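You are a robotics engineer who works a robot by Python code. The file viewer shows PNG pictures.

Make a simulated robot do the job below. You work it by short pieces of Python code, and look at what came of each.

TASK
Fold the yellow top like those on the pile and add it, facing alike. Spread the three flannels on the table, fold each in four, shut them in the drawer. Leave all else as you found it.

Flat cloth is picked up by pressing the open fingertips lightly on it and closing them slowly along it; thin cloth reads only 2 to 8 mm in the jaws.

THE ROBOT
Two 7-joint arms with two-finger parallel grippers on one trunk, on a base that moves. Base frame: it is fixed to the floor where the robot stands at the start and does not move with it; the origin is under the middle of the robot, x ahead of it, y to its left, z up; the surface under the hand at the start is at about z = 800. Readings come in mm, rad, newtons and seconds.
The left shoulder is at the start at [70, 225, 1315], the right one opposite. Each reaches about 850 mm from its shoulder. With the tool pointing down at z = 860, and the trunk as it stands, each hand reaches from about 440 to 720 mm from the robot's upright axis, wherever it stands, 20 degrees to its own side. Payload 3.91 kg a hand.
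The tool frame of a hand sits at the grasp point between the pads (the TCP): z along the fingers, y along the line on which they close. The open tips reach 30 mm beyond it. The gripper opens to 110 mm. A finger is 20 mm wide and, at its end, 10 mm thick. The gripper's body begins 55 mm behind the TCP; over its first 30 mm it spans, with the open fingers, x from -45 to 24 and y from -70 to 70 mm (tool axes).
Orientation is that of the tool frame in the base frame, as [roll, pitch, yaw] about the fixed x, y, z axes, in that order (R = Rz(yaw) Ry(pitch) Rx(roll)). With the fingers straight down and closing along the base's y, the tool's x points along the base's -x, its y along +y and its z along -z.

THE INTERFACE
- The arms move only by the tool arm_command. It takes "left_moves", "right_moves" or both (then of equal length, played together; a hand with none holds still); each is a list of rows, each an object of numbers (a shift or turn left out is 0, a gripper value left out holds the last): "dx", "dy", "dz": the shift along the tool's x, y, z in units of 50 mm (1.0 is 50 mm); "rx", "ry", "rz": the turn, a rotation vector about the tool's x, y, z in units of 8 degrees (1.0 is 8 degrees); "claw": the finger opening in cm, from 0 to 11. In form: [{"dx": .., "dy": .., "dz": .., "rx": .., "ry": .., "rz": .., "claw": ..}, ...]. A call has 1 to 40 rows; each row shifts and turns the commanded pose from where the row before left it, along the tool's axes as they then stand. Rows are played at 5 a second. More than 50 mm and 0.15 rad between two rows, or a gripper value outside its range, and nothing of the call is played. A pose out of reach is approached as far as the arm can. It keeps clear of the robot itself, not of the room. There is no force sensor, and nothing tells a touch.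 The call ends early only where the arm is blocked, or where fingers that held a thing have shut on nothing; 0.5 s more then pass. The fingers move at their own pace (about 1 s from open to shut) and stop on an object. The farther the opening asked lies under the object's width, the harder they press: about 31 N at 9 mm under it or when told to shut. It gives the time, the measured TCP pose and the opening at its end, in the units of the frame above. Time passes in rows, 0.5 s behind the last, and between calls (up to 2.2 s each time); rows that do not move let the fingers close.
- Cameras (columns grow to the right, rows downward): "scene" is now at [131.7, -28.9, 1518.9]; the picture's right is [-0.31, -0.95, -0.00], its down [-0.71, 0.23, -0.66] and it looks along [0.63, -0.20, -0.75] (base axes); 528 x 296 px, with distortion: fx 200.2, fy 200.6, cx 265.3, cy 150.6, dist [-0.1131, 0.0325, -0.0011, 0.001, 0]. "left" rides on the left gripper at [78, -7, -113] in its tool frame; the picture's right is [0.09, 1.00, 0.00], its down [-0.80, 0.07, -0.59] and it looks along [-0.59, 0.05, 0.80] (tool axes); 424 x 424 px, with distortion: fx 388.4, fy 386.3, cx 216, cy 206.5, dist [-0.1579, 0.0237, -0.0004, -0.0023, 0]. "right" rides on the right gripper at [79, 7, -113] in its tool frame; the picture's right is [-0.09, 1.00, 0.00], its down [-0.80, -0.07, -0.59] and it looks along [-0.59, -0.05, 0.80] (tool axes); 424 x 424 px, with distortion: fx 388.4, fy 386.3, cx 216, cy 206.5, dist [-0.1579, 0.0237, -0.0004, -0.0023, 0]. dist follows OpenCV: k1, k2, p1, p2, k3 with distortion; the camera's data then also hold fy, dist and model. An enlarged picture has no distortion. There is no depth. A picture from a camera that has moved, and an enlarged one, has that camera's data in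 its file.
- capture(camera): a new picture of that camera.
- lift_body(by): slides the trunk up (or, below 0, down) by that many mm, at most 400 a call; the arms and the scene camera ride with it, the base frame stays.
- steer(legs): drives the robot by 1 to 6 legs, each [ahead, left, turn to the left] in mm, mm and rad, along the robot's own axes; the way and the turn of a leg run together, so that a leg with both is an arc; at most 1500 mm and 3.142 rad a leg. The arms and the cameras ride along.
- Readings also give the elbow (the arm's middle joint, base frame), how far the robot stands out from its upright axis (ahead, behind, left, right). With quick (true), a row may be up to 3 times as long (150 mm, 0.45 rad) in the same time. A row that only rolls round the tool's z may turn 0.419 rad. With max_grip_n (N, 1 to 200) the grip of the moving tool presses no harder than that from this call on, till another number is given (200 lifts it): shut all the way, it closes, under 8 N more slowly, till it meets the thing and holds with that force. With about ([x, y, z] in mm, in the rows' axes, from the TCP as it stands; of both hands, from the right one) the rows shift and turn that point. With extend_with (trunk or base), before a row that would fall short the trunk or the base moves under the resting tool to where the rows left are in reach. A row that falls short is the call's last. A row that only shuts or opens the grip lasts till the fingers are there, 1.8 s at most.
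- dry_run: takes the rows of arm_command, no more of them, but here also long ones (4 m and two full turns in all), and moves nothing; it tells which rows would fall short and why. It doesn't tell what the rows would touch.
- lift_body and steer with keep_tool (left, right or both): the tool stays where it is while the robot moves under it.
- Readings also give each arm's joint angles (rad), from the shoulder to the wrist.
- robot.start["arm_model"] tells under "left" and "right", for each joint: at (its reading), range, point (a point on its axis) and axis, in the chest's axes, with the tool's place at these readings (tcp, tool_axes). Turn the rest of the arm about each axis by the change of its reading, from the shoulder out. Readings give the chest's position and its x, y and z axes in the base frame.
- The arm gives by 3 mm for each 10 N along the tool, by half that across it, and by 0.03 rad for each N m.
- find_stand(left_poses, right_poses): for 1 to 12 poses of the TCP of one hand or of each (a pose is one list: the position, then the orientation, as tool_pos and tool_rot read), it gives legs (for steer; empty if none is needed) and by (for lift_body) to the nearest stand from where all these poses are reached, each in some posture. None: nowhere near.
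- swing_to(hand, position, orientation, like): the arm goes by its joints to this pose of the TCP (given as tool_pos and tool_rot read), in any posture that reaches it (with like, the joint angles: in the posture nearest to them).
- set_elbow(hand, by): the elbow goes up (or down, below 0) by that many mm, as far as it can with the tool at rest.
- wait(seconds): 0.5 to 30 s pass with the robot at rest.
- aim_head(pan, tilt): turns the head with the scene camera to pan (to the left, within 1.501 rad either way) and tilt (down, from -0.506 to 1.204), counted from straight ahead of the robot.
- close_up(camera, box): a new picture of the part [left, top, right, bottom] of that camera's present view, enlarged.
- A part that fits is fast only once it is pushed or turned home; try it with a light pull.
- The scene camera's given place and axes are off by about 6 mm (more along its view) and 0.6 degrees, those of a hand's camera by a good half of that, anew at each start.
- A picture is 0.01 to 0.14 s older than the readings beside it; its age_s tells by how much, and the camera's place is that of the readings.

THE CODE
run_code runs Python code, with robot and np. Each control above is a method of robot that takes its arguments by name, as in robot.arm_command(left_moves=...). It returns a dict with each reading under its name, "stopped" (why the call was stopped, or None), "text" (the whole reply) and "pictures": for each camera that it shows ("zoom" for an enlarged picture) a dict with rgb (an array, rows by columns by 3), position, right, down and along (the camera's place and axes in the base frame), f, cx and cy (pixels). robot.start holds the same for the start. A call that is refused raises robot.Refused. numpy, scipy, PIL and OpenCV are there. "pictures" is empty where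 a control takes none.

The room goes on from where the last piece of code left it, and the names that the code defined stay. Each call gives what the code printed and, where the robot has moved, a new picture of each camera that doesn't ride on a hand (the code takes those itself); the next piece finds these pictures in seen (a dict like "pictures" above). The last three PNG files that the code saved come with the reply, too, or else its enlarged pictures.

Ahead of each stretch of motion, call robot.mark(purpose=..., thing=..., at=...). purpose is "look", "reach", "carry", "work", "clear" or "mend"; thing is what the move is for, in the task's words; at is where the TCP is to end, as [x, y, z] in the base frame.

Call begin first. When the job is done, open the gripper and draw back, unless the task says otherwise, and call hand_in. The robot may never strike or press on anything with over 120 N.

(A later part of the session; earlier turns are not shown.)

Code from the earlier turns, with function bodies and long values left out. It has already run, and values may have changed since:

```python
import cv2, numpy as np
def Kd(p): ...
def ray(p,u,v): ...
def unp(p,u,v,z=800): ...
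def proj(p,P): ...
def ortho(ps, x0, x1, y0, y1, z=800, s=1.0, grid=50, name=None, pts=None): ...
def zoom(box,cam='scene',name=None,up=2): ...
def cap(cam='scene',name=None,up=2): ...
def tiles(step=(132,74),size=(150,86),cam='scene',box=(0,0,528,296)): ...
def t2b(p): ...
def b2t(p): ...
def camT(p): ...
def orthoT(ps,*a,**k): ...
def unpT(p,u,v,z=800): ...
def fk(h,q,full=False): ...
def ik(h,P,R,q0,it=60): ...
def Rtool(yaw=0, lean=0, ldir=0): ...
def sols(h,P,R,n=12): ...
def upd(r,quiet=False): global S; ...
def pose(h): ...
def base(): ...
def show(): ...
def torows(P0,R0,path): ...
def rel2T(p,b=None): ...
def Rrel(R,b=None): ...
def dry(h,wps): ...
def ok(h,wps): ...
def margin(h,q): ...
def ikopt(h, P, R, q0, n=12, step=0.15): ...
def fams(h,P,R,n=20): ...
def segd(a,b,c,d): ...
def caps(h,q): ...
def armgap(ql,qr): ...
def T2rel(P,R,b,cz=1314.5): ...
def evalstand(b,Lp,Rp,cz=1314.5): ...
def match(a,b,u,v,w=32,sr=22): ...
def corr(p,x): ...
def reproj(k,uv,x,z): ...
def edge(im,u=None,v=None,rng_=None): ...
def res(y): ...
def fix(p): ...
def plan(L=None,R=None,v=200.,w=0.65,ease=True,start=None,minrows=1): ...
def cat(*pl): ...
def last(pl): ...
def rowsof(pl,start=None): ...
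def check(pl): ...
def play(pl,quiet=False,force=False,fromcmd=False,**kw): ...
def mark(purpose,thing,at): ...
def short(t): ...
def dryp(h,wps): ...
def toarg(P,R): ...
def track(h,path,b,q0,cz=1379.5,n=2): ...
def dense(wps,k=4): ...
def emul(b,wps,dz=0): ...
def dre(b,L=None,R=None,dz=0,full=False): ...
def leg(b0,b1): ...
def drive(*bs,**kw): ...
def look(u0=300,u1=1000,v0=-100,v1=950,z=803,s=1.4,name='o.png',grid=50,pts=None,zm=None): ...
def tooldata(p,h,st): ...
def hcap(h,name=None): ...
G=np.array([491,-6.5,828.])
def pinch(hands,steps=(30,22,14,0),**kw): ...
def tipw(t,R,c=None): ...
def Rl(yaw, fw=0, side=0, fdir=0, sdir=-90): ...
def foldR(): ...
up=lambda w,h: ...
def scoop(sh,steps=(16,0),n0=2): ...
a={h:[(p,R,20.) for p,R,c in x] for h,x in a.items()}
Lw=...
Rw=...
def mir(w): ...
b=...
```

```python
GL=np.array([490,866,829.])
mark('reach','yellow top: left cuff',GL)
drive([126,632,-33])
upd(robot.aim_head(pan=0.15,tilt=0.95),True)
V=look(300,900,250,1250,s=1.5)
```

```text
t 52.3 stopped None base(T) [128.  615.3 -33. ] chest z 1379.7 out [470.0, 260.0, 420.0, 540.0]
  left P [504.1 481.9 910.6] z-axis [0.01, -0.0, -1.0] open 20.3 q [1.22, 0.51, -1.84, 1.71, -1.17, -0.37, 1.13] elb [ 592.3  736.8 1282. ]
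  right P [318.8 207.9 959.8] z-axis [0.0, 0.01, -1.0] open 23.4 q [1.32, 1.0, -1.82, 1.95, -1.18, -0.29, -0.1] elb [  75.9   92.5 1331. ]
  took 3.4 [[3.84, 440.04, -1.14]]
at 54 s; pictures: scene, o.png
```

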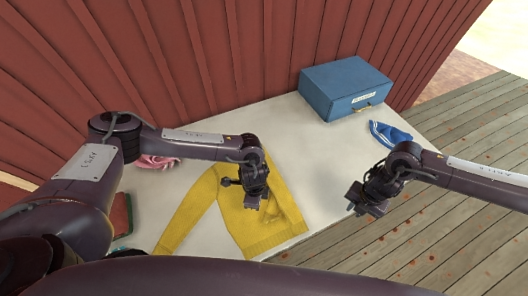

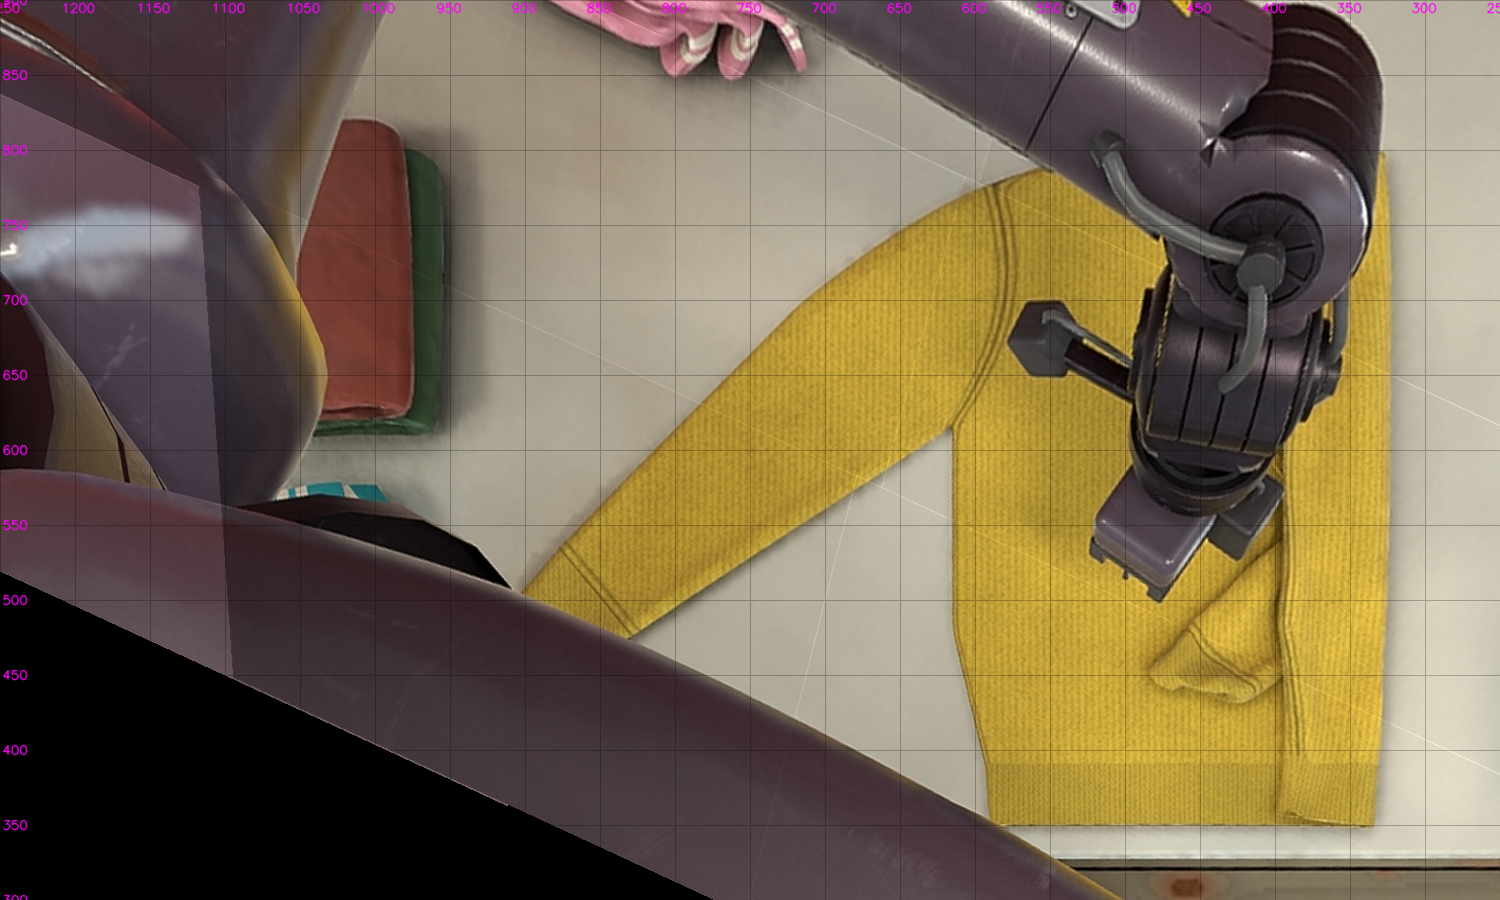

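```python
GL=np.array([487,876,829.5])
r=play(plan(L=[([500,700,930],Rtool(-133),28),([GL[0],GL[1]-15,895],Rtool(-139),28),([GL[0],GL[1],858],Rtool(-139),28)]))
Lc=hcap('left','l.png')
orthoT(Lc,420,600,780,980,z=803,s=4,grid=10,name='o.png',pts=[GL])
```

```text
t 57.1 stopped None base(T) [128.1 615.5 -33. ] chest z 1379.8 out [470.0, 260.0, 590.0, 540.0]
  left P [487.6 876.5 857.5] z-axis [0.0, -0.01, -1.0] open 27.3 q [0.98, 1.64, -2.2, 2.0, -0.38, -0.36, -0.18] elb [ 464.4 1024.  1373. ]
  right P [320.  210.  960.4] z-axis [0.0, 0.0, -1.0] open 23.4 q [1.32, 1.0, -1.82, 1.95, -1.18, -0.29, -0.1] elb [  76.8   92.7 1331. ]
  err {'left': array([ 0.6,  0.5, -0.5])} rows 13
at 57 s; pictures: scene, l.png, o.png
```

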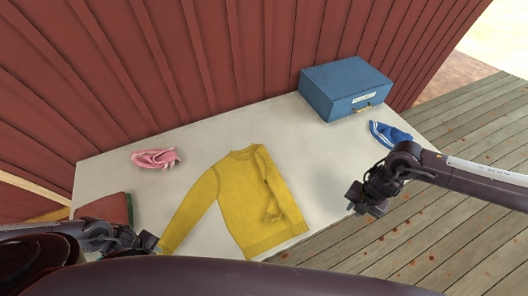

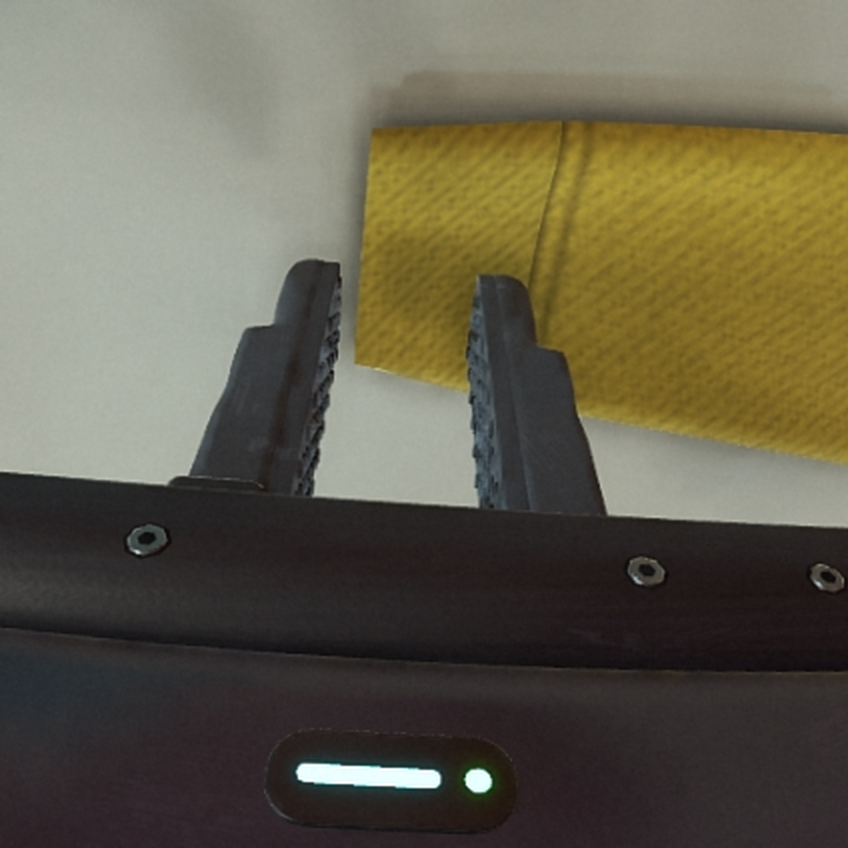

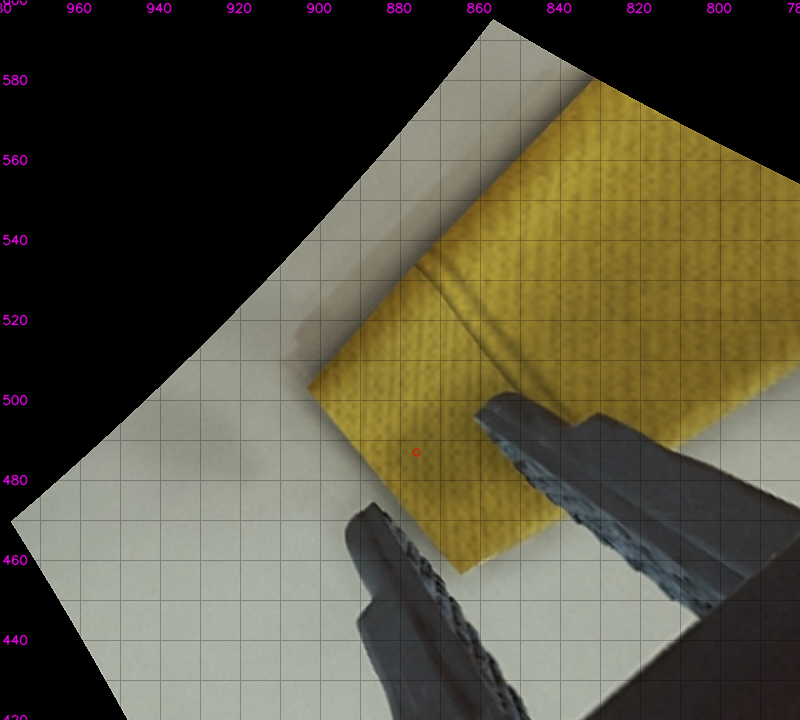

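```python
def touch(L=None,R=None,h=16,v1=110,v2=40):
    A={k:w for k,w in(('left',L),('right',R)) if w is not None}
    U={k:up(w,h) for k,w in A.items()}
    a=plan(L=[U['left']] if L is not None else None,R=[U['right']] if R is not None else None,v=v1,ease=False)
    b=plan(L=[L] if L is not None else None,R=[R] if R is not None else None,v=v2,ease=False,start=last(a))
    return play(cat(a,b))
r=touch(L=(GL,Rtool(-139),None))
r=scoop({'left':[6,-7,0]})
Lc=hcap('left','l.png')
```

```text
t 58.2 stopped None base(T) [128.1 615.5 -33. ] chest z 1380.0 out [470.0, 260.0, 590.0, 540.0]
  left P [487.4 875.6 832.1] z-axis [-0.0, 0.0, -1.0] open 27.3 q [0.94, 1.53, -2.22, 1.92, -0.31, -0.35, -0.15] elb [ 485.1 1009.1 1355. ]
  right P [319.2 209.7 960.3] z-axis [0.0, 0.01, -1.0] open 23.4 q [1.32, 1.0, -1.82, 1.95, -1.18, -0.29, -0.1] elb [  77.9   93.  1331. ]
  err {'left': array([ 0.4, -0.4,  2.6])} rows 3
t 59.3 stopped None base(T) [128.1 615.4 -33. ] chest z 1379.8 out [470.0, 260.0, 590.0, 540.0]
  left P [494.  866.7 832.2] z-axis [0.0, 0.0, -1.0] open 2.3 q [0.95, 1.52, -2.21, 1.92, -0.33, -0.36, -0.13] elb [ 487.9 1005.6 1352. ]
  right P [319.4 209.5 960.3] z-axis [0.0, 0.0, -1.0] open 23.4 q [1.32, 1.0, -1.82, 1.95, -1.18, -0.29, -0.1] elb [  76.8   92.7 1331. ]
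at 59 s; pictures: scene, l.png
```

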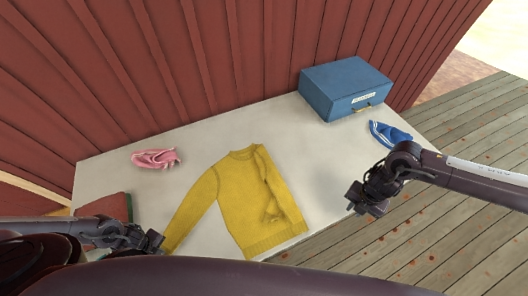

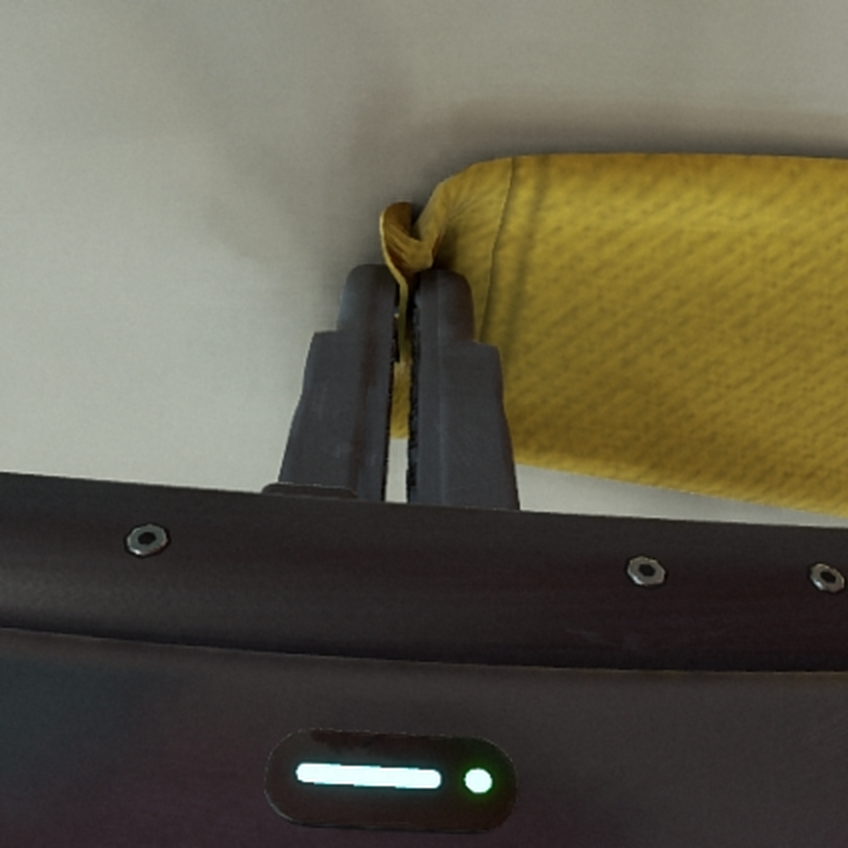

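```python
d=np.array([np.cos(np.radians(-145)),np.sin(np.radians(-145)),0]);E=np.array([426,426,0.])
def Rs(yaw,ln): return Rtool(yaw,ln,35)
for ln in(35,25,15,0):
    a=plan(L=[tipw([497,832,875],Rtool(-148)),tipw([505,745,970],Rtool(-165,5,-30)),tipw([505,628,1015],Rtool(-187,8,-20)),tipw([475,515,965],Rs(-212,ln*.4)),tipw([440,447,875],Rs(-229,ln*.8)),tipw(E+[0,0,822],Rs(-235,ln))],v=180)
    b=plan(L=[tipw(E+d*4+[0,0,822],Rs(-235,ln*.8),20)],v=12,w=0.3,ease=False,start=last(a));b={h:[(p,R,20.) for p,R,c in x] for h,x in b.items()}
    c=plan(L=[tipw(E+d*18+[0,0,819],Rs(-235,ln*.4),20),tipw(E+d*48+[0,0,818],Rs(-235,0),20),tipw(E+d*45+[0,0,870],Rs(-228,0),22)],v=90,start=last(b))
    t=check(cat(a,b,c));print(ln,t[:200])
    if 'every row' in t: break
if 'every row' in t:
    mark('work','yellow top: fold left sleeve in',E+[0,0,850])
    r=play(cat(a,b,c))
    if not r['stopped']:
        mark('reach','yellow top: left shoulder and hem corner',[737,590,890])
        pl=plan(L=[([560,490,930],Rtool(-205,5,0),None),([715,580,915],Rtool(-183,10,0),None),([738,586,885],Rtool(-180,10,0),26)],
                R=[(None,None,None),([350,430,925],Rtool(150),None),([381,580,880],Rtool(180),24)])
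        r=play(pl)
Rc=hcap('right');Lc=hcap('left')
V=look(300,900,250,800,s=1.6)
orthoT(Lc,660,840,480,680,z=808,s=4,grid=10,name='l.png')
orthoT(Rc,310,490,480,680,z=803,s=4,grid=10,name='r.png')
```

```text
35 left hand would fall short: row 18, 19, 20 (row 18: the arm would meet the robot's body; short by 12.0 mm and 0.035 rad; another posture of the arm reaches the last pose; with extend_with the robot lo
25 every row is in reach
t 66.6 stopped None base(T) [128.1 615.5 -33. ] chest z 1379.7 out [470.0, 260.0, 290.0, 540.0]
  left P [387.4 403.2 896.9] z-axis [-0.01, 0.0, -1.0] open 23.0 q [1.29, 0.05, -2.02, 1.58, -1.1, -0.28, -0.31] elb [ 548.1  607.3 1288. ]
  right P [319.1 208.7 960.1] z-axis [0.0, 0.01, -1.0] open 23.4 q [1.32, 1.0, -1.82, 1.95, -1.18, -0.29, -0.1] elb [  76.8   92.7 1331. ]
  err {'left': array([-1.8,  3. , -3.1])} rows 30
t 71.4 stopped None base(T) [128.1 615.5 -33. ] chest z 1378.1 out [590.0, 260.0, 490.0, 290.0]
  left P [738.1 588.1 884.9] z-axis [0.18, 0.0, -0.98] open 25.7 q [1.37, 0.74, -2.07, 1.34, -0.86, -0.18, -0.36] elb [ 603.   799.6 1322. ]
  right P [381.7 580.1 878.6] z-axis [-0.0, 0.0, -1.0] open 23.4 q [1.1, -0.2, -2.01, 1.5, -1.2, -0.44, -0.42] elb [ 319.8  314.2 1240. ]
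  err {'left': array([ 0.1,  2.1, -0.1]), 'right': array([ 0.7,  0.1, -1.4])} rows 18
at 71 s; pictures: scene, o.png, l.png, r.png
```

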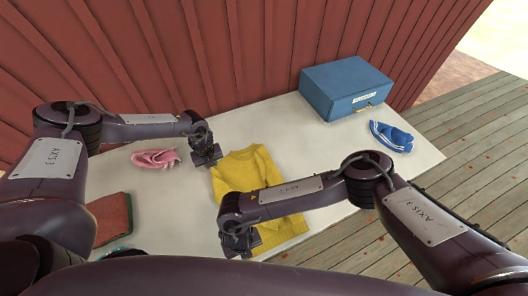

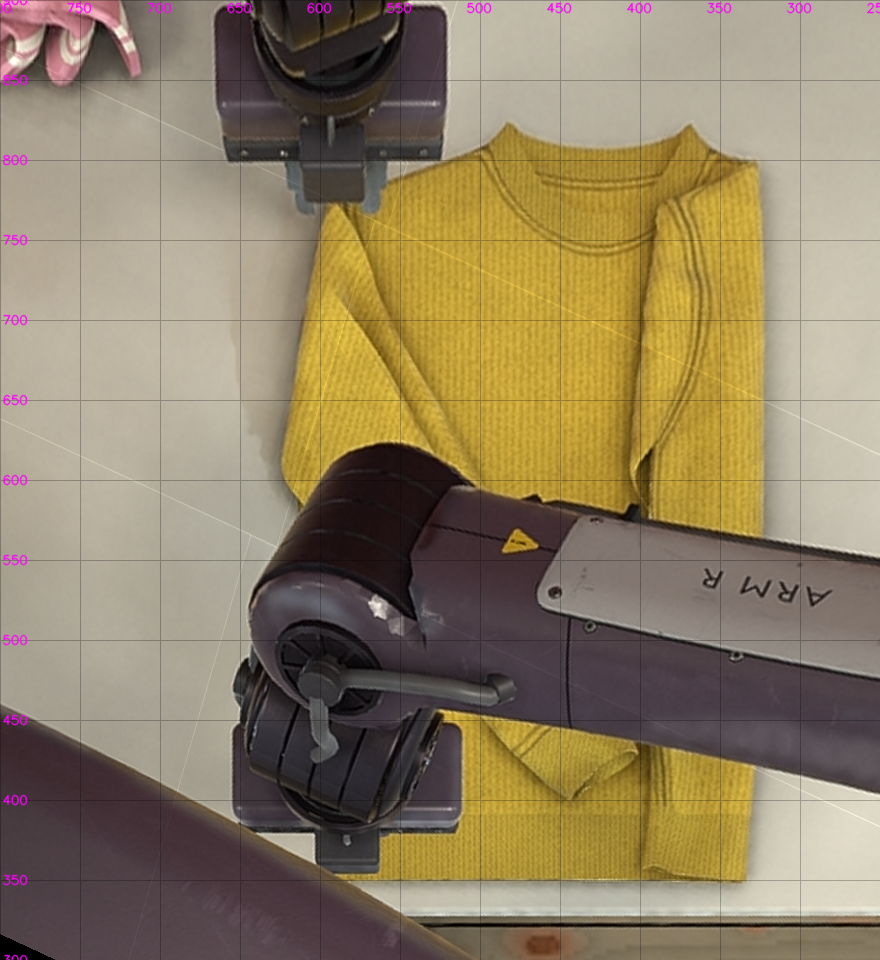

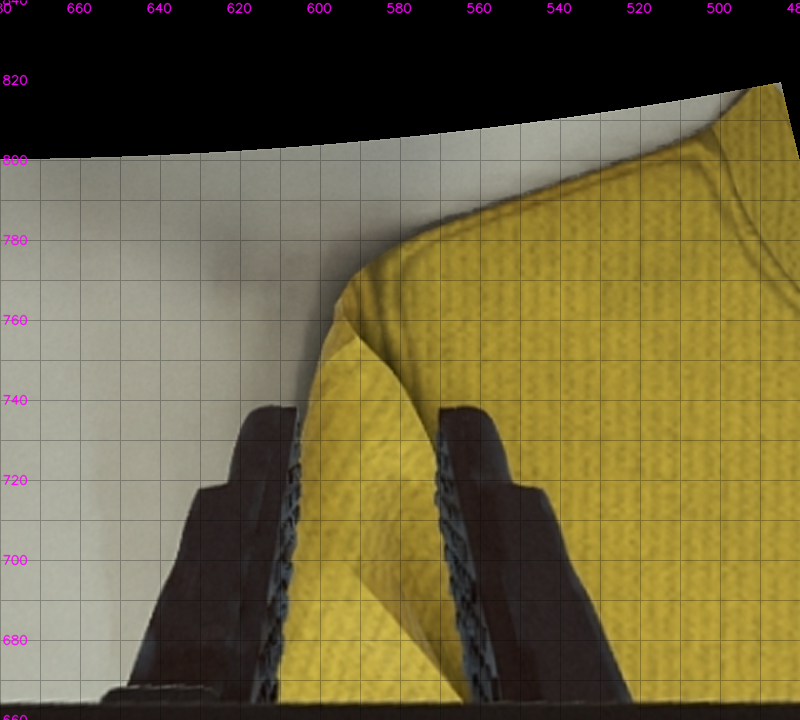

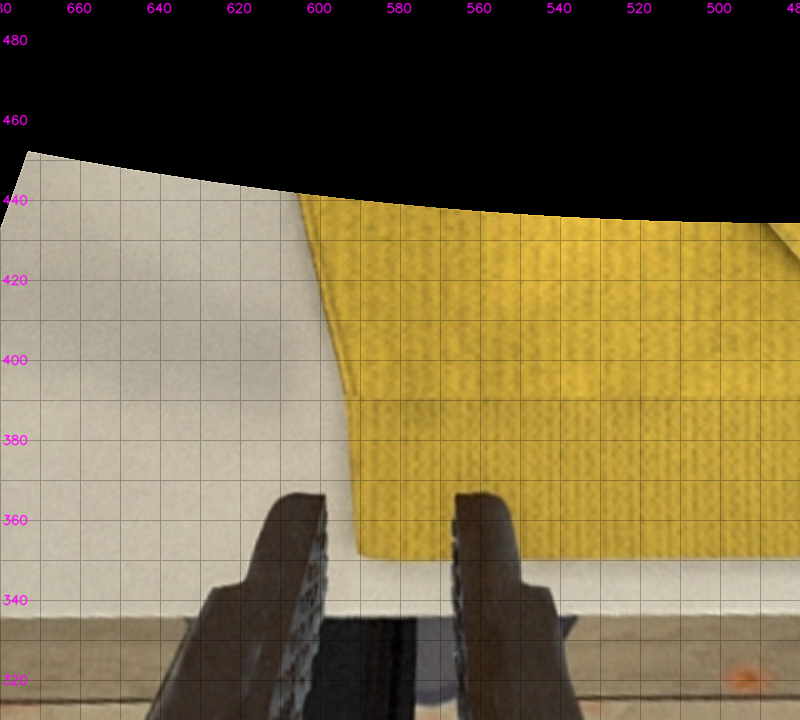

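```python
gL=tipw([737,594,800.5],Rl(180,10),None);gR=tipw([378,584,799.5],Rl(180),None)
def RL(fw,s): return Rl(180,fw,s,0,90)
def foldL(sl,sr):
    Lw=[tipw([738,562,848],RL(13,sl*.25)),tipw([739,500,875],RL(20,sl*.6)),tipw([739,468,848],RL(24,sl*.9)),tipw([738,464,822],RL(25,sl))]
    Rw=[tipw([377,558,838],RL(0,sr*.3)),tipw([376,508,860],RL(0,sr*.65)),tipw([376,484,838],RL(0,sr*.93)),tipw([377,481,816],RL(0,sr))]
    return Lw,Rw
for sl,sr in((28,45),(22,45),(15,45),(15,35),(8,35)):
    Lw,Rw=foldL(sl,sr)
    t=check(plan(L=[gL]+Lw+[tipw([737,428,820],RL(25,0))],R=[gR]+Rw+[tipw([377,440,815],RL(0,12))],v=100));print(sl,sr,t[:300])
    if 'every row' in t: break
if 'every row' in t:
    r=touch(L=gL,R=gR,h=20)
    r=scoop({'left':[0,-8,0],'right':[0,-8,0]})
    Rc=hcap('right','r.png');Lc=hcap('left','l.png')
```

```text
28 45 every row is in reach
t 72.8 stopped None base(T) [128.1 615.5 -33. ] chest z 1379.4 out [580.0, 260.0, 480.0, 290.0]
  left P [731.  593.3 834.2] z-axis [0.18, -0.0, -0.98] open 25.7 q [1.25, 0.67, -2.08, 1.2, -0.75, -0.17, -0.4] elb [ 596.   784.7 1292. ]
  right P [377.1 583.9 832.1] z-axis [0.0, -0.01, -1.0] open 23.8 q [0.98, -0.21, -2.06, 1.35, -1.11, -0.49, -0.56] elb [ 305.7  327.5 1211. ]
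  err {'left': array([-0.8, -0.7,  4.2]), 'right': array([-0.9, -0.1,  2.6])} rows 5
t 73.8 stopped None base(T) [128.1 615.4 -33. ] chest z 1379.0 out [590.0, 260.0, 470.0, 290.0]
  left P [731.4 582.8 834.3] z-axis [0.17, -0.01, -0.99] open 5.9 q [1.25, 0.64, -2.07, 1.18, -0.76, -0.16, -0.39] elb [ 596.8  776.7 1290. ]
  right P [377.4 575.2 832. ] z-axis [0.0, -0.01, -1.0] open 2.3 q [0.99, -0.2, -2.06, 1.37, -1.11, -0.49, -0.56] elb [ 304.8  322.2 1212. ]
at 74 s; pictures: scene, r.png, l.png
```

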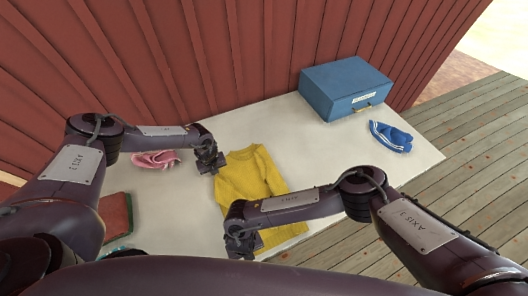

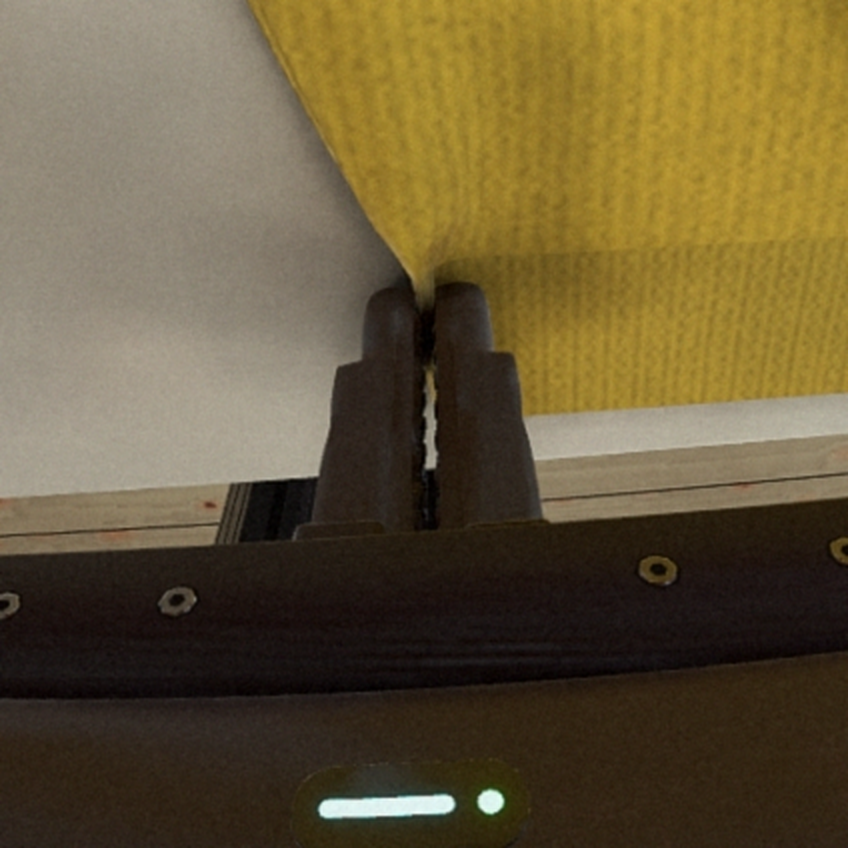

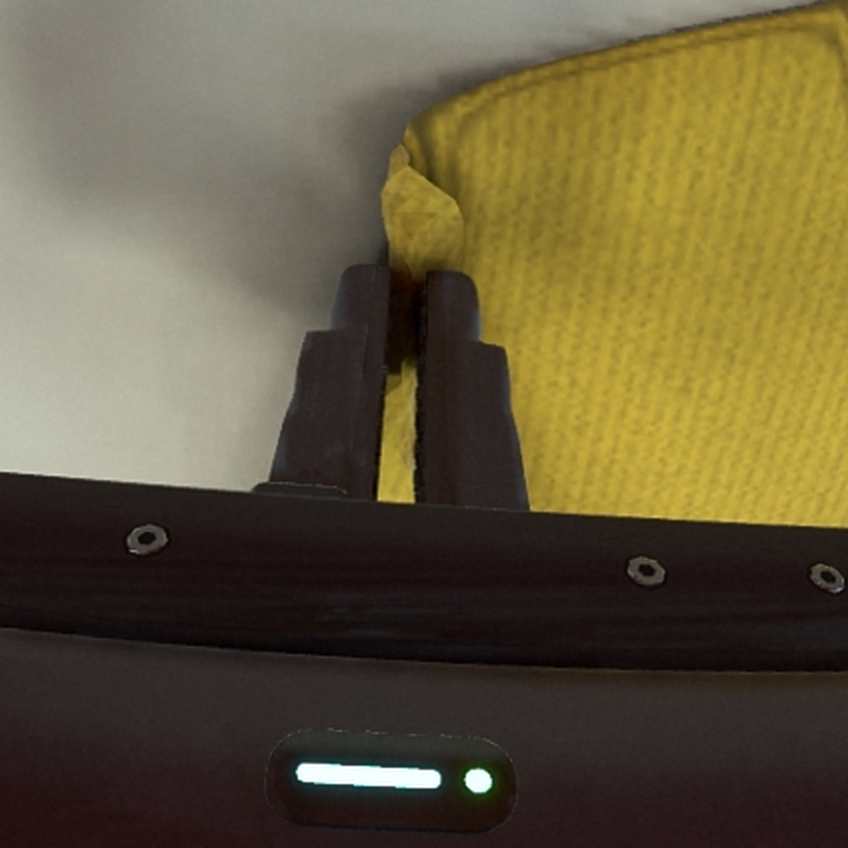

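```python
def sh(ws,d): return [(w[0]+np.array(d),)+tuple(w[1:]) for w in ws]
def const(pl,c): return {h:[(p,R,float(c)) for p,R,_ in x] for h,x in pl.items()}
a=plan(L=Lw,R=Rw,v=90,w=0.45)
L2=[tipw([738,461,824],RL(25,23),20),tipw([738,449,823],RL(25,13),20),tipw([737,425,824],RL(25,3),20),tipw([700,470,905],RL(18,0),24)]
R2=[tipw([377,477,820],RL(0,38),20),tipw([377,465,818],RL(0,22),20),tipw([378,439,815],RL(0,12),20),tipw([380,390,890],RL(0,5),24)]
b=const(plan(L=L2[:1],R=R2[:1],v=20,w=0.3,ease=False,start=last(a)),20)
c=plan(L=L2[1:],R=R2[1:],v=90,w=0.5,start=last(b))
mark('work','yellow top: fold left side in',Lw[-1][0])
r=play(cat(a,b,c))
V=look(300,900,200,700,s=1.6)
Rc=hcap('right','r.png');Lc=hcap('left','l.png')
```

```text
t 81.0 stopped None base(T) [128.1 615.5 -33. ] chest z 1379.7 out [600.0, 260.0, 440.0, 410.0]
  left P [690.6 472.  928.8] z-axis [0.31, 0.01, -0.95] open 23.4 q [0.9, 0.53, -1.18, 1.32, -1.27, -0.84, -0.46] elb [ 563.9  763.3 1220. ]
  right P [380.1 387.7 916.8] z-axis [-0.0, 0.1, -1.0] open 23.4 q [1.32, 0.44, -1.98, 1.84, -1.04, -0.29, -0.81] elb [ 228.1  149.6 1301. ]
  err {'left': array([-0.2,  2. , -4.7]), 'right': array([ 0.1,  0.4, -3.1])} rows 28
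at 81 s; pictures: scene, o.png, r.png, l.png
```

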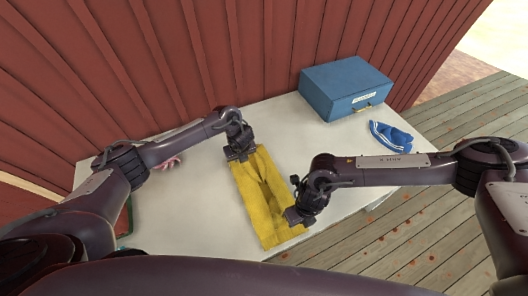

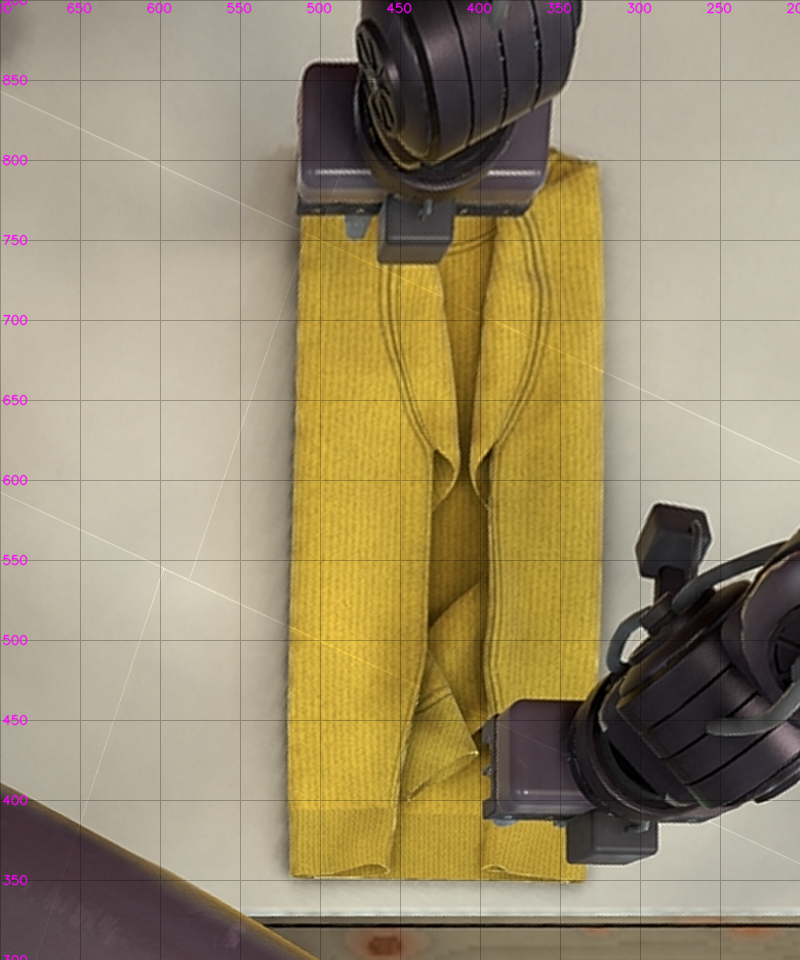

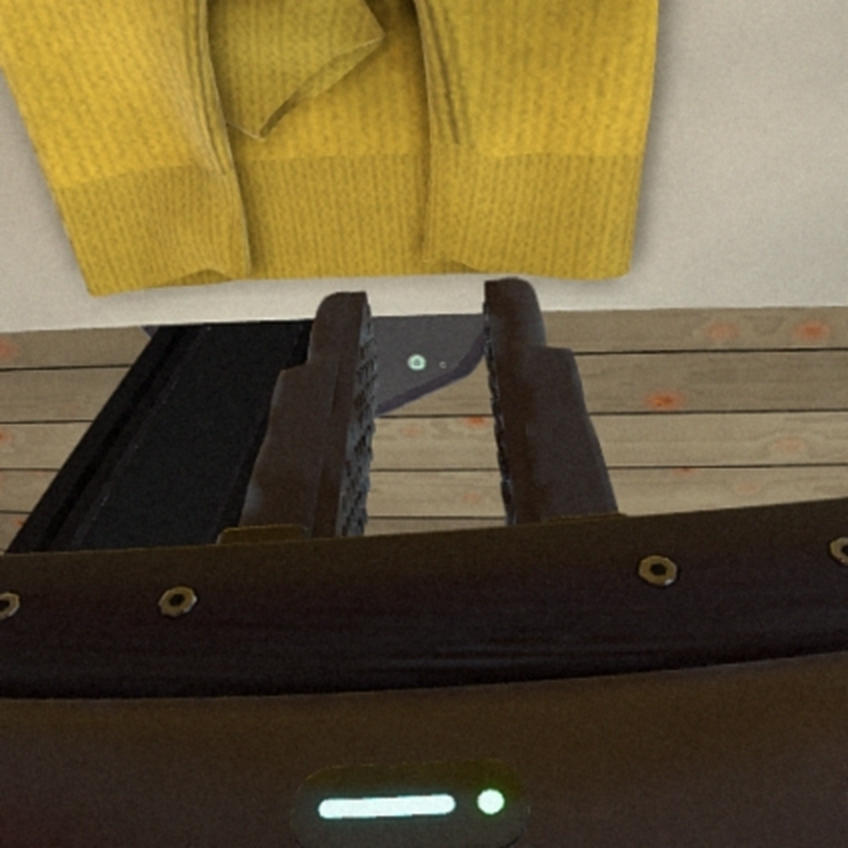

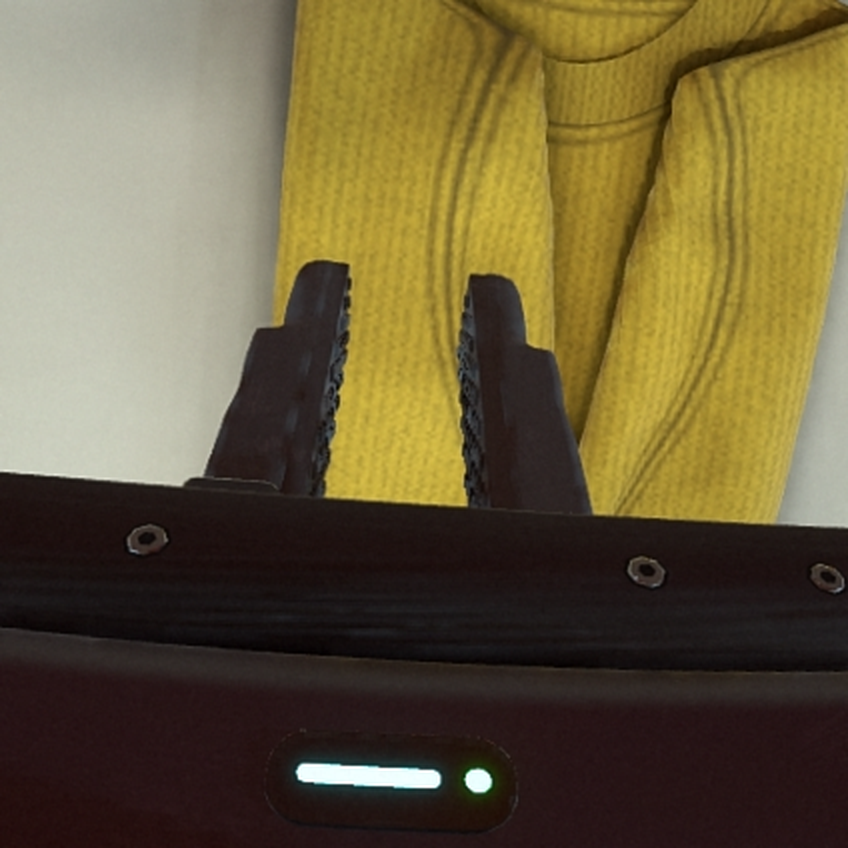

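```python
for nm,pp in(('left edge',[(155,330),(10,550)]),('right edge',[(312,325),(245,530)])):
    for a_,b_ in pp:
        rr=b2t(ray(Rc,a_/2,b_/2));o=b2t(Rc['position']);dd=rr[:2]/np.linalg.norm(rr[:2]);w=base()[:2]-o[:2]
        print(nm,'offset from axis %.0f'%(dd[0]*w[1]-dd[1]*w[0]),'z at axis %.0f'%(o[2]+rr[2]/np.linalg.norm(rr[:2])*(w@dd)),dd)
def HF(h,fw=0,inl=0):
    return Rl(-90 if h=='left' else 90,fw,inl,0,-90 if h=='left' else 90)
def both(u,z,fw=0,inl=0,c=None,vl=497,vr=345):
    return tipw([u,vl,z],HF('left',fw,inl),c),tipw([u,vr,z],HF('right',fw,inl),c)
def LR(*ws): return dict(L=[w[0] for w in ws],R=[w[1] for w in ws])
pre=(([640,560,930],Rtool(-140)),([560,280,930],Rtool(140)))
for b,dz in(([175,421,0],0),([190,421,0],0),([175,421,0],-40),([160,421,0],-65)):
  for inl in(0,10):
    ws=[pre,both(760,860,0,inl),both(792,800,0,inl),both(760,900,5,inl),both(670,985,15,inl)]
    k=b[0]
    ws+=[both(670-80,900,30,inl),both(670-125,822,45,inl),both(670-150,802,0,inl),both(670-100,1050,30,inl)]
    kw=LR(*ws);print(b,dz,inl,dre(b,[w[:2] for w in kw['L']],[w[:2] for w in kw['R']],dz=dz))
```

```text
left edge offset from axis 68 z at axis 535 [-0.7  0.7]
left edge offset from axis 63 z at axis 769 [-0.7  0.7]
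right edge offset from axis -46 z at axis 411 [-0.9  0.5]
right edge offset from axis -60 z at axis 676 [-0.9  0.5]
[175, 421, 0] 0 0 r12 the arm is stretched/9.0 (of 27)
[175, 421, 0] 0 10 r12 joint 3 at its end/13.0 (of 27)
[190, 421, 0] 0 0 ok (of 27)
[190, 421, 0] 0 10 ok (of 27)
[175, 421, 0] -40 0 r12 joint 3 at its end/12.0 (of 27)
[175, 421, 0] -40 10 ok (of 27)
[160, 421, 0] -65 0 r12 joint 3 at its end/17.0 (of 27)
[160, 421, 0] -65 10 ok (of 27)
at 81 s; pictures: scene
```

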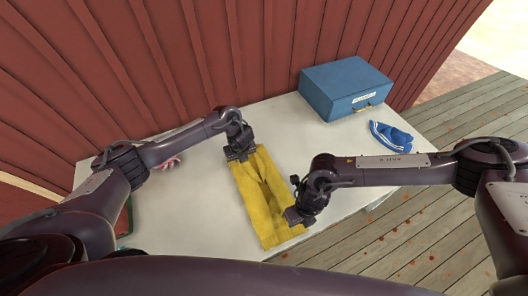

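```python
mark('reach','yellow top: both shoulders',[790,421,860])
drive([196,421,0])
V=look(300,900,200,700,s=1.6)
```

```text
t 83.5 stopped None base(T) [192.4 422.5  -0.3] chest z 1379.7 out [600.0, 260.0, 440.0, 400.0]
  left P [745.9 602.5 928.9] z-axis [0.26, 0.17, -0.95] open 23.4 q [0.9, 0.53, -1.18, 1.32, -1.27, -0.84, -0.46] elb [ 482.3  780.1 1220. ]
  right P [529.3 365.  917. ] z-axis [-0.05, 0.08, -1.0] open 23.4 q [1.32, 0.44, -1.98, 1.84, -1.05, -0.29, -0.8] elb [ 529.5   82.9 1302. ]
  took 2.5 [[122.05, -169.54, 0.58]]
at 84 s; pictures: scene, o.png
```

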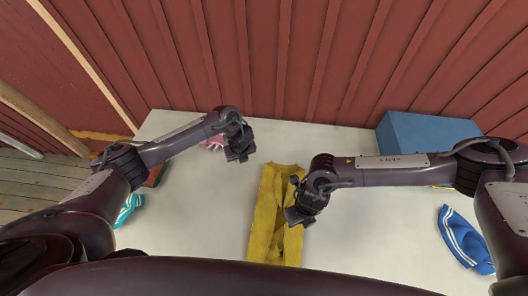

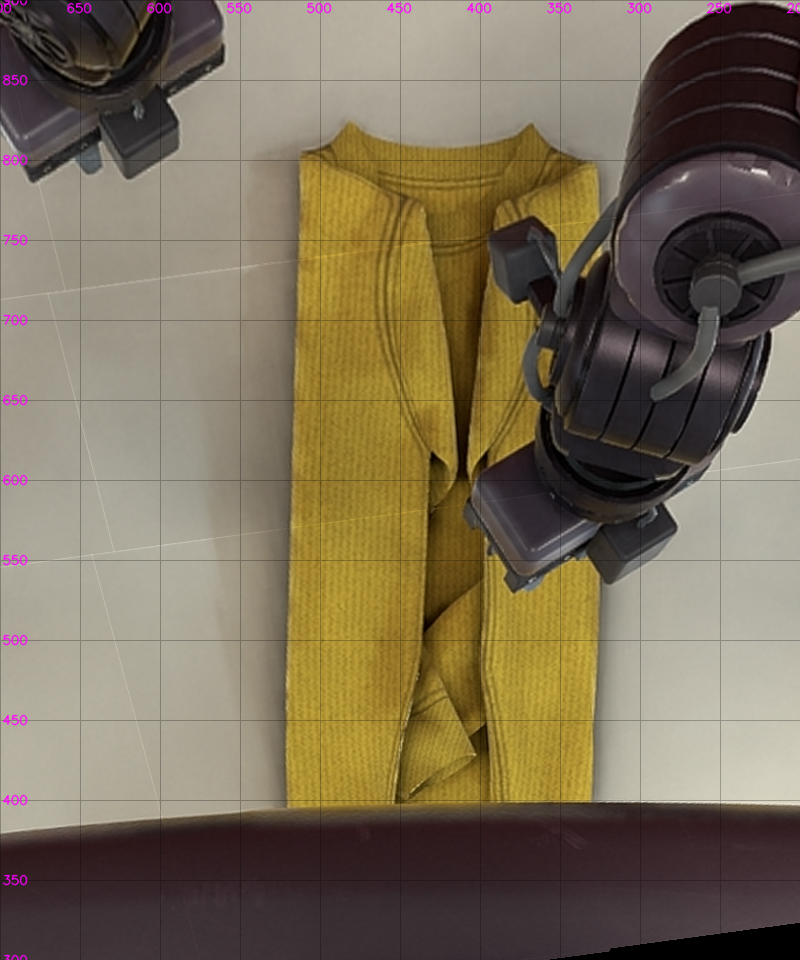

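```python
def both(u,z,fw=0,inl=5,c=None,vl=497,vr=342,du=0):
    return tipw([u+du,vl,z],HF('left',fw,inl),c),tipw([u-du,vr,z],HF('right',fw,inl),c)
pre=(([755,560,915],Rl(-120,8,3,0,-90),36),([680,310,915],Rl(130,3,3,0,90),36))
r=play(plan(**LR(pre,both(787,845,c=36,du=2))))
Rc=hcap('right');Lc=hcap('left')
orthoT(Lc,700,880,400,600,z=808,s=4,grid=10,name='l.png')
orthoT(Rc,700,880,250,450,z=808,s=4,grid=10,name='r.png')
```

```text
t 88.0 stopped None base(T) [192.4 422.4  -0.3] chest z 1379.3 out [650.0, 260.0, 290.0, 290.0]
  left P [791.2 499.2 873.5] z-axis [-0.0, -0.09, -1.0] open 35.5 q [1.01, -0.0, -0.9, 0.33, -1.1, -0.65, -0.05] elb [ 526.3  627.  1230. ]
  right P [789.2 340.6 872.9] z-axis [-0.0, 0.09, -1.0] open 35.5 q [1.15, -0.12, -1.68, 0.22, -1.12, 0.05, 0.34] elb [ 532.   248.4 1257. ]
  err {'left': array([ 2.2, -0.4, -1.4]), 'right': array([ 4.2,  1.2, -2. ])} rows 19
at 88 s; pictures: scene, l.png, r.png
```

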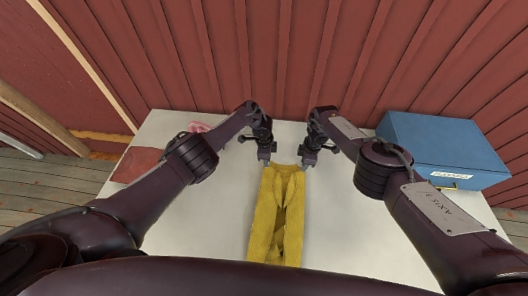

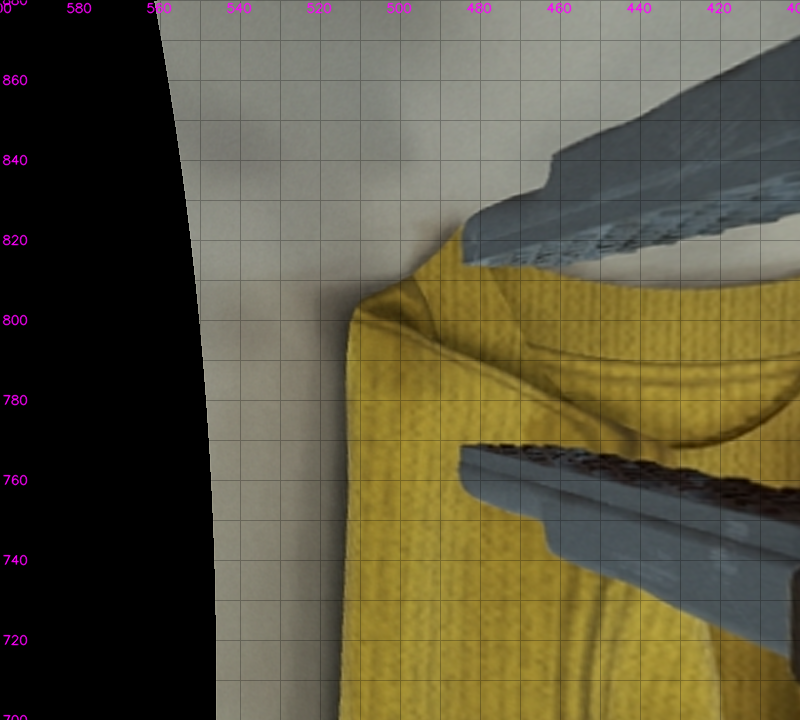

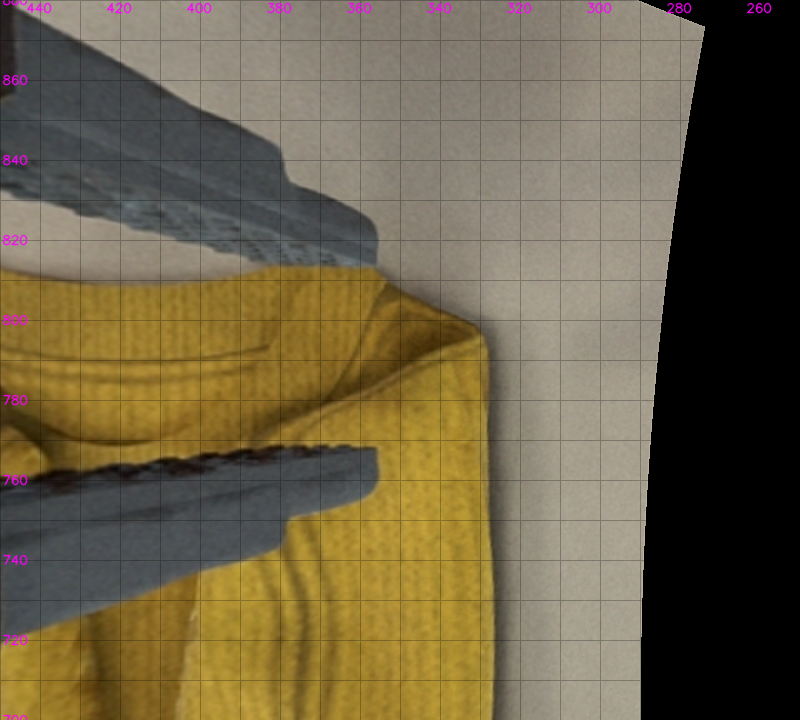

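```python
upd(robot.lift_body(by=-22))
gL,gR=both(795.5,800,du=1.5,vl=500,vr=342)
r=touch(L=gL,R=gR,h=14,v1=60)
Rc=hcap('right','r.png');Lc=hcap('left','l.png')
```

```text
t 89.0 stopped None base(T) [192.5 422.4  -0.3] chest z 1357.4 out [650.0, 260.0, 290.0, 280.0]
  left P [790.9 499.9 851.8] z-axis [0.0, -0.09, -1.0] open 35.5 q [1.01, 0.0, -0.91, 0.34, -1.11, -0.64, -0.04] elb [ 526.3  627.  1208. ]
  right P [789.  340.8 851.6] z-axis [-0.0, 0.09, -1.0] open 35.5 q [1.16, -0.11, -1.71, 0.24, -1.11, 0.07, 0.37] elb [ 532.4  246.4 1236. ]
t 89.9 stopped None base(T) [192.5 422.4  -0.3] chest z 1358.2 out [660.0, 260.0, 290.0, 290.0]
  left P [798.2 501.9 834.5] z-axis [-0.0, -0.09, -1.0] open 35.1 q [1.04, -0.1, -0.65, 0.06, -0.86, -0.77, -0.42] elb [ 530.2  600.2 1222. ]
  right P [793.3 339.  834.3] z-axis [0.0, 0.09, -1.0] open 35.1 q [1.15, -0.19, -2.33, 0.21, -0.88, 0.56, 0.76] elb [ 524.2  265.1 1227. ]
  err {'left': array([ 1.2, -0.7,  4.6]), 'right': array([-0.7, -0.4,  4.4])} rows 3
at 90 s; pictures: scene, r.png, l.png
```

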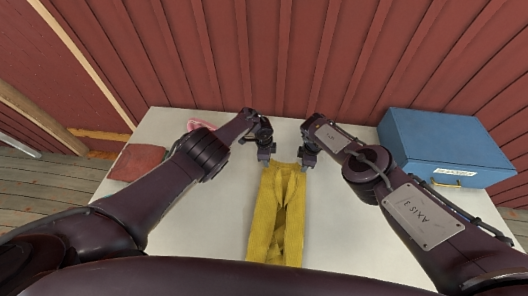

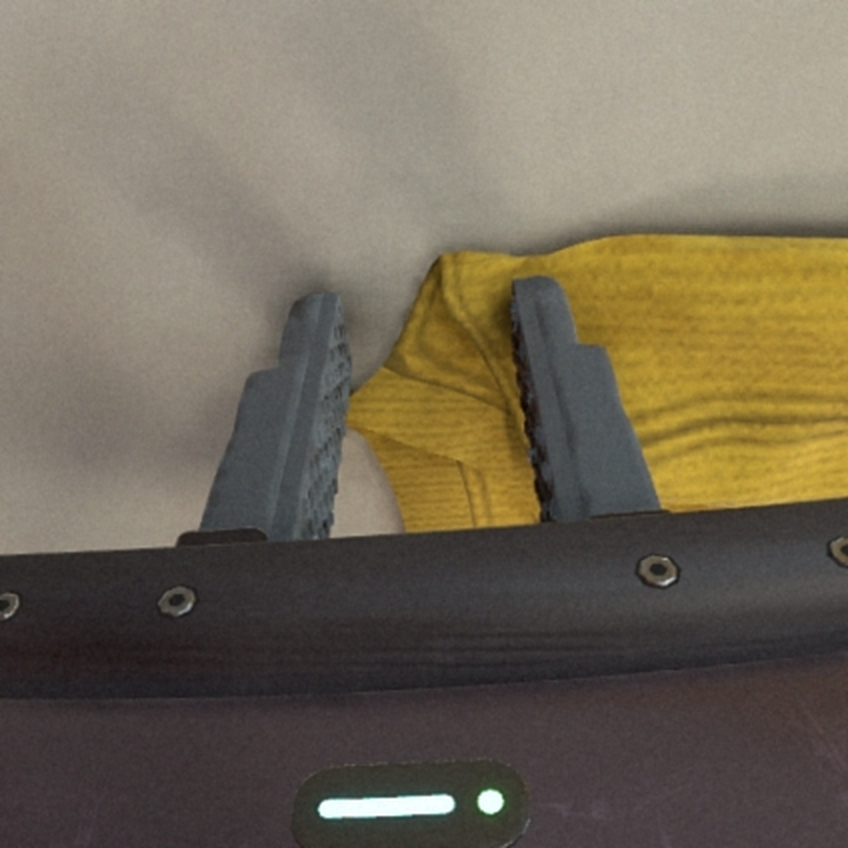

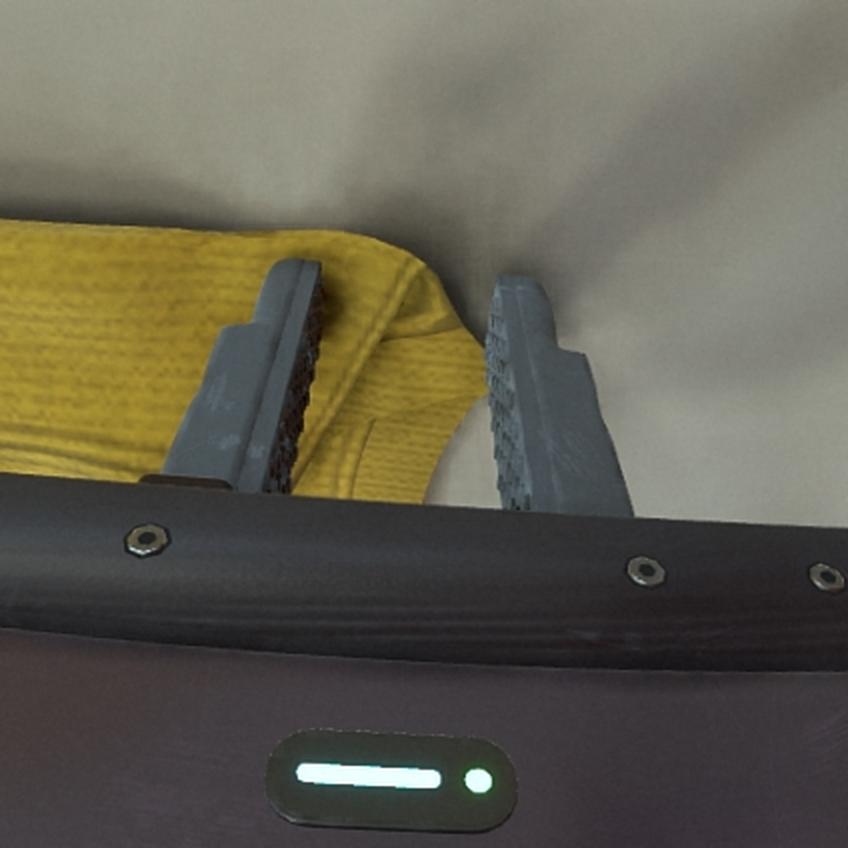

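```python
r=scoop({'left':[-14,0,0],'right':[-14,0,0]},steps=(25,15,0))
Rc=hcap('right','r.png');Lc=hcap('left','l.png')
```

```text
t 91.0 stopped None base(T) [192.5 422.3  -0.3] chest z 1356.9 out [640.0, 260.0, 290.0, 290.0]
  left P [783.8 501.5 834.6] z-axis [0.0, -0.09, -1.0] open 3.1 q [0.94, 0.0, -0.75, 0.35, -1.02, -0.77, -0.18] elb [ 516.3  630.9 1191. ]
  right P [779.1 339.1 834.3] z-axis [0.0, 0.08, -1.0] open 2.0 q [1.21, -0.05, -2.1, 0.47, -0.94, 0.31, 0.71] elb [ 537.9  226.1 1242. ]
at 91 s; pictures: scene, r.png, l.png
```

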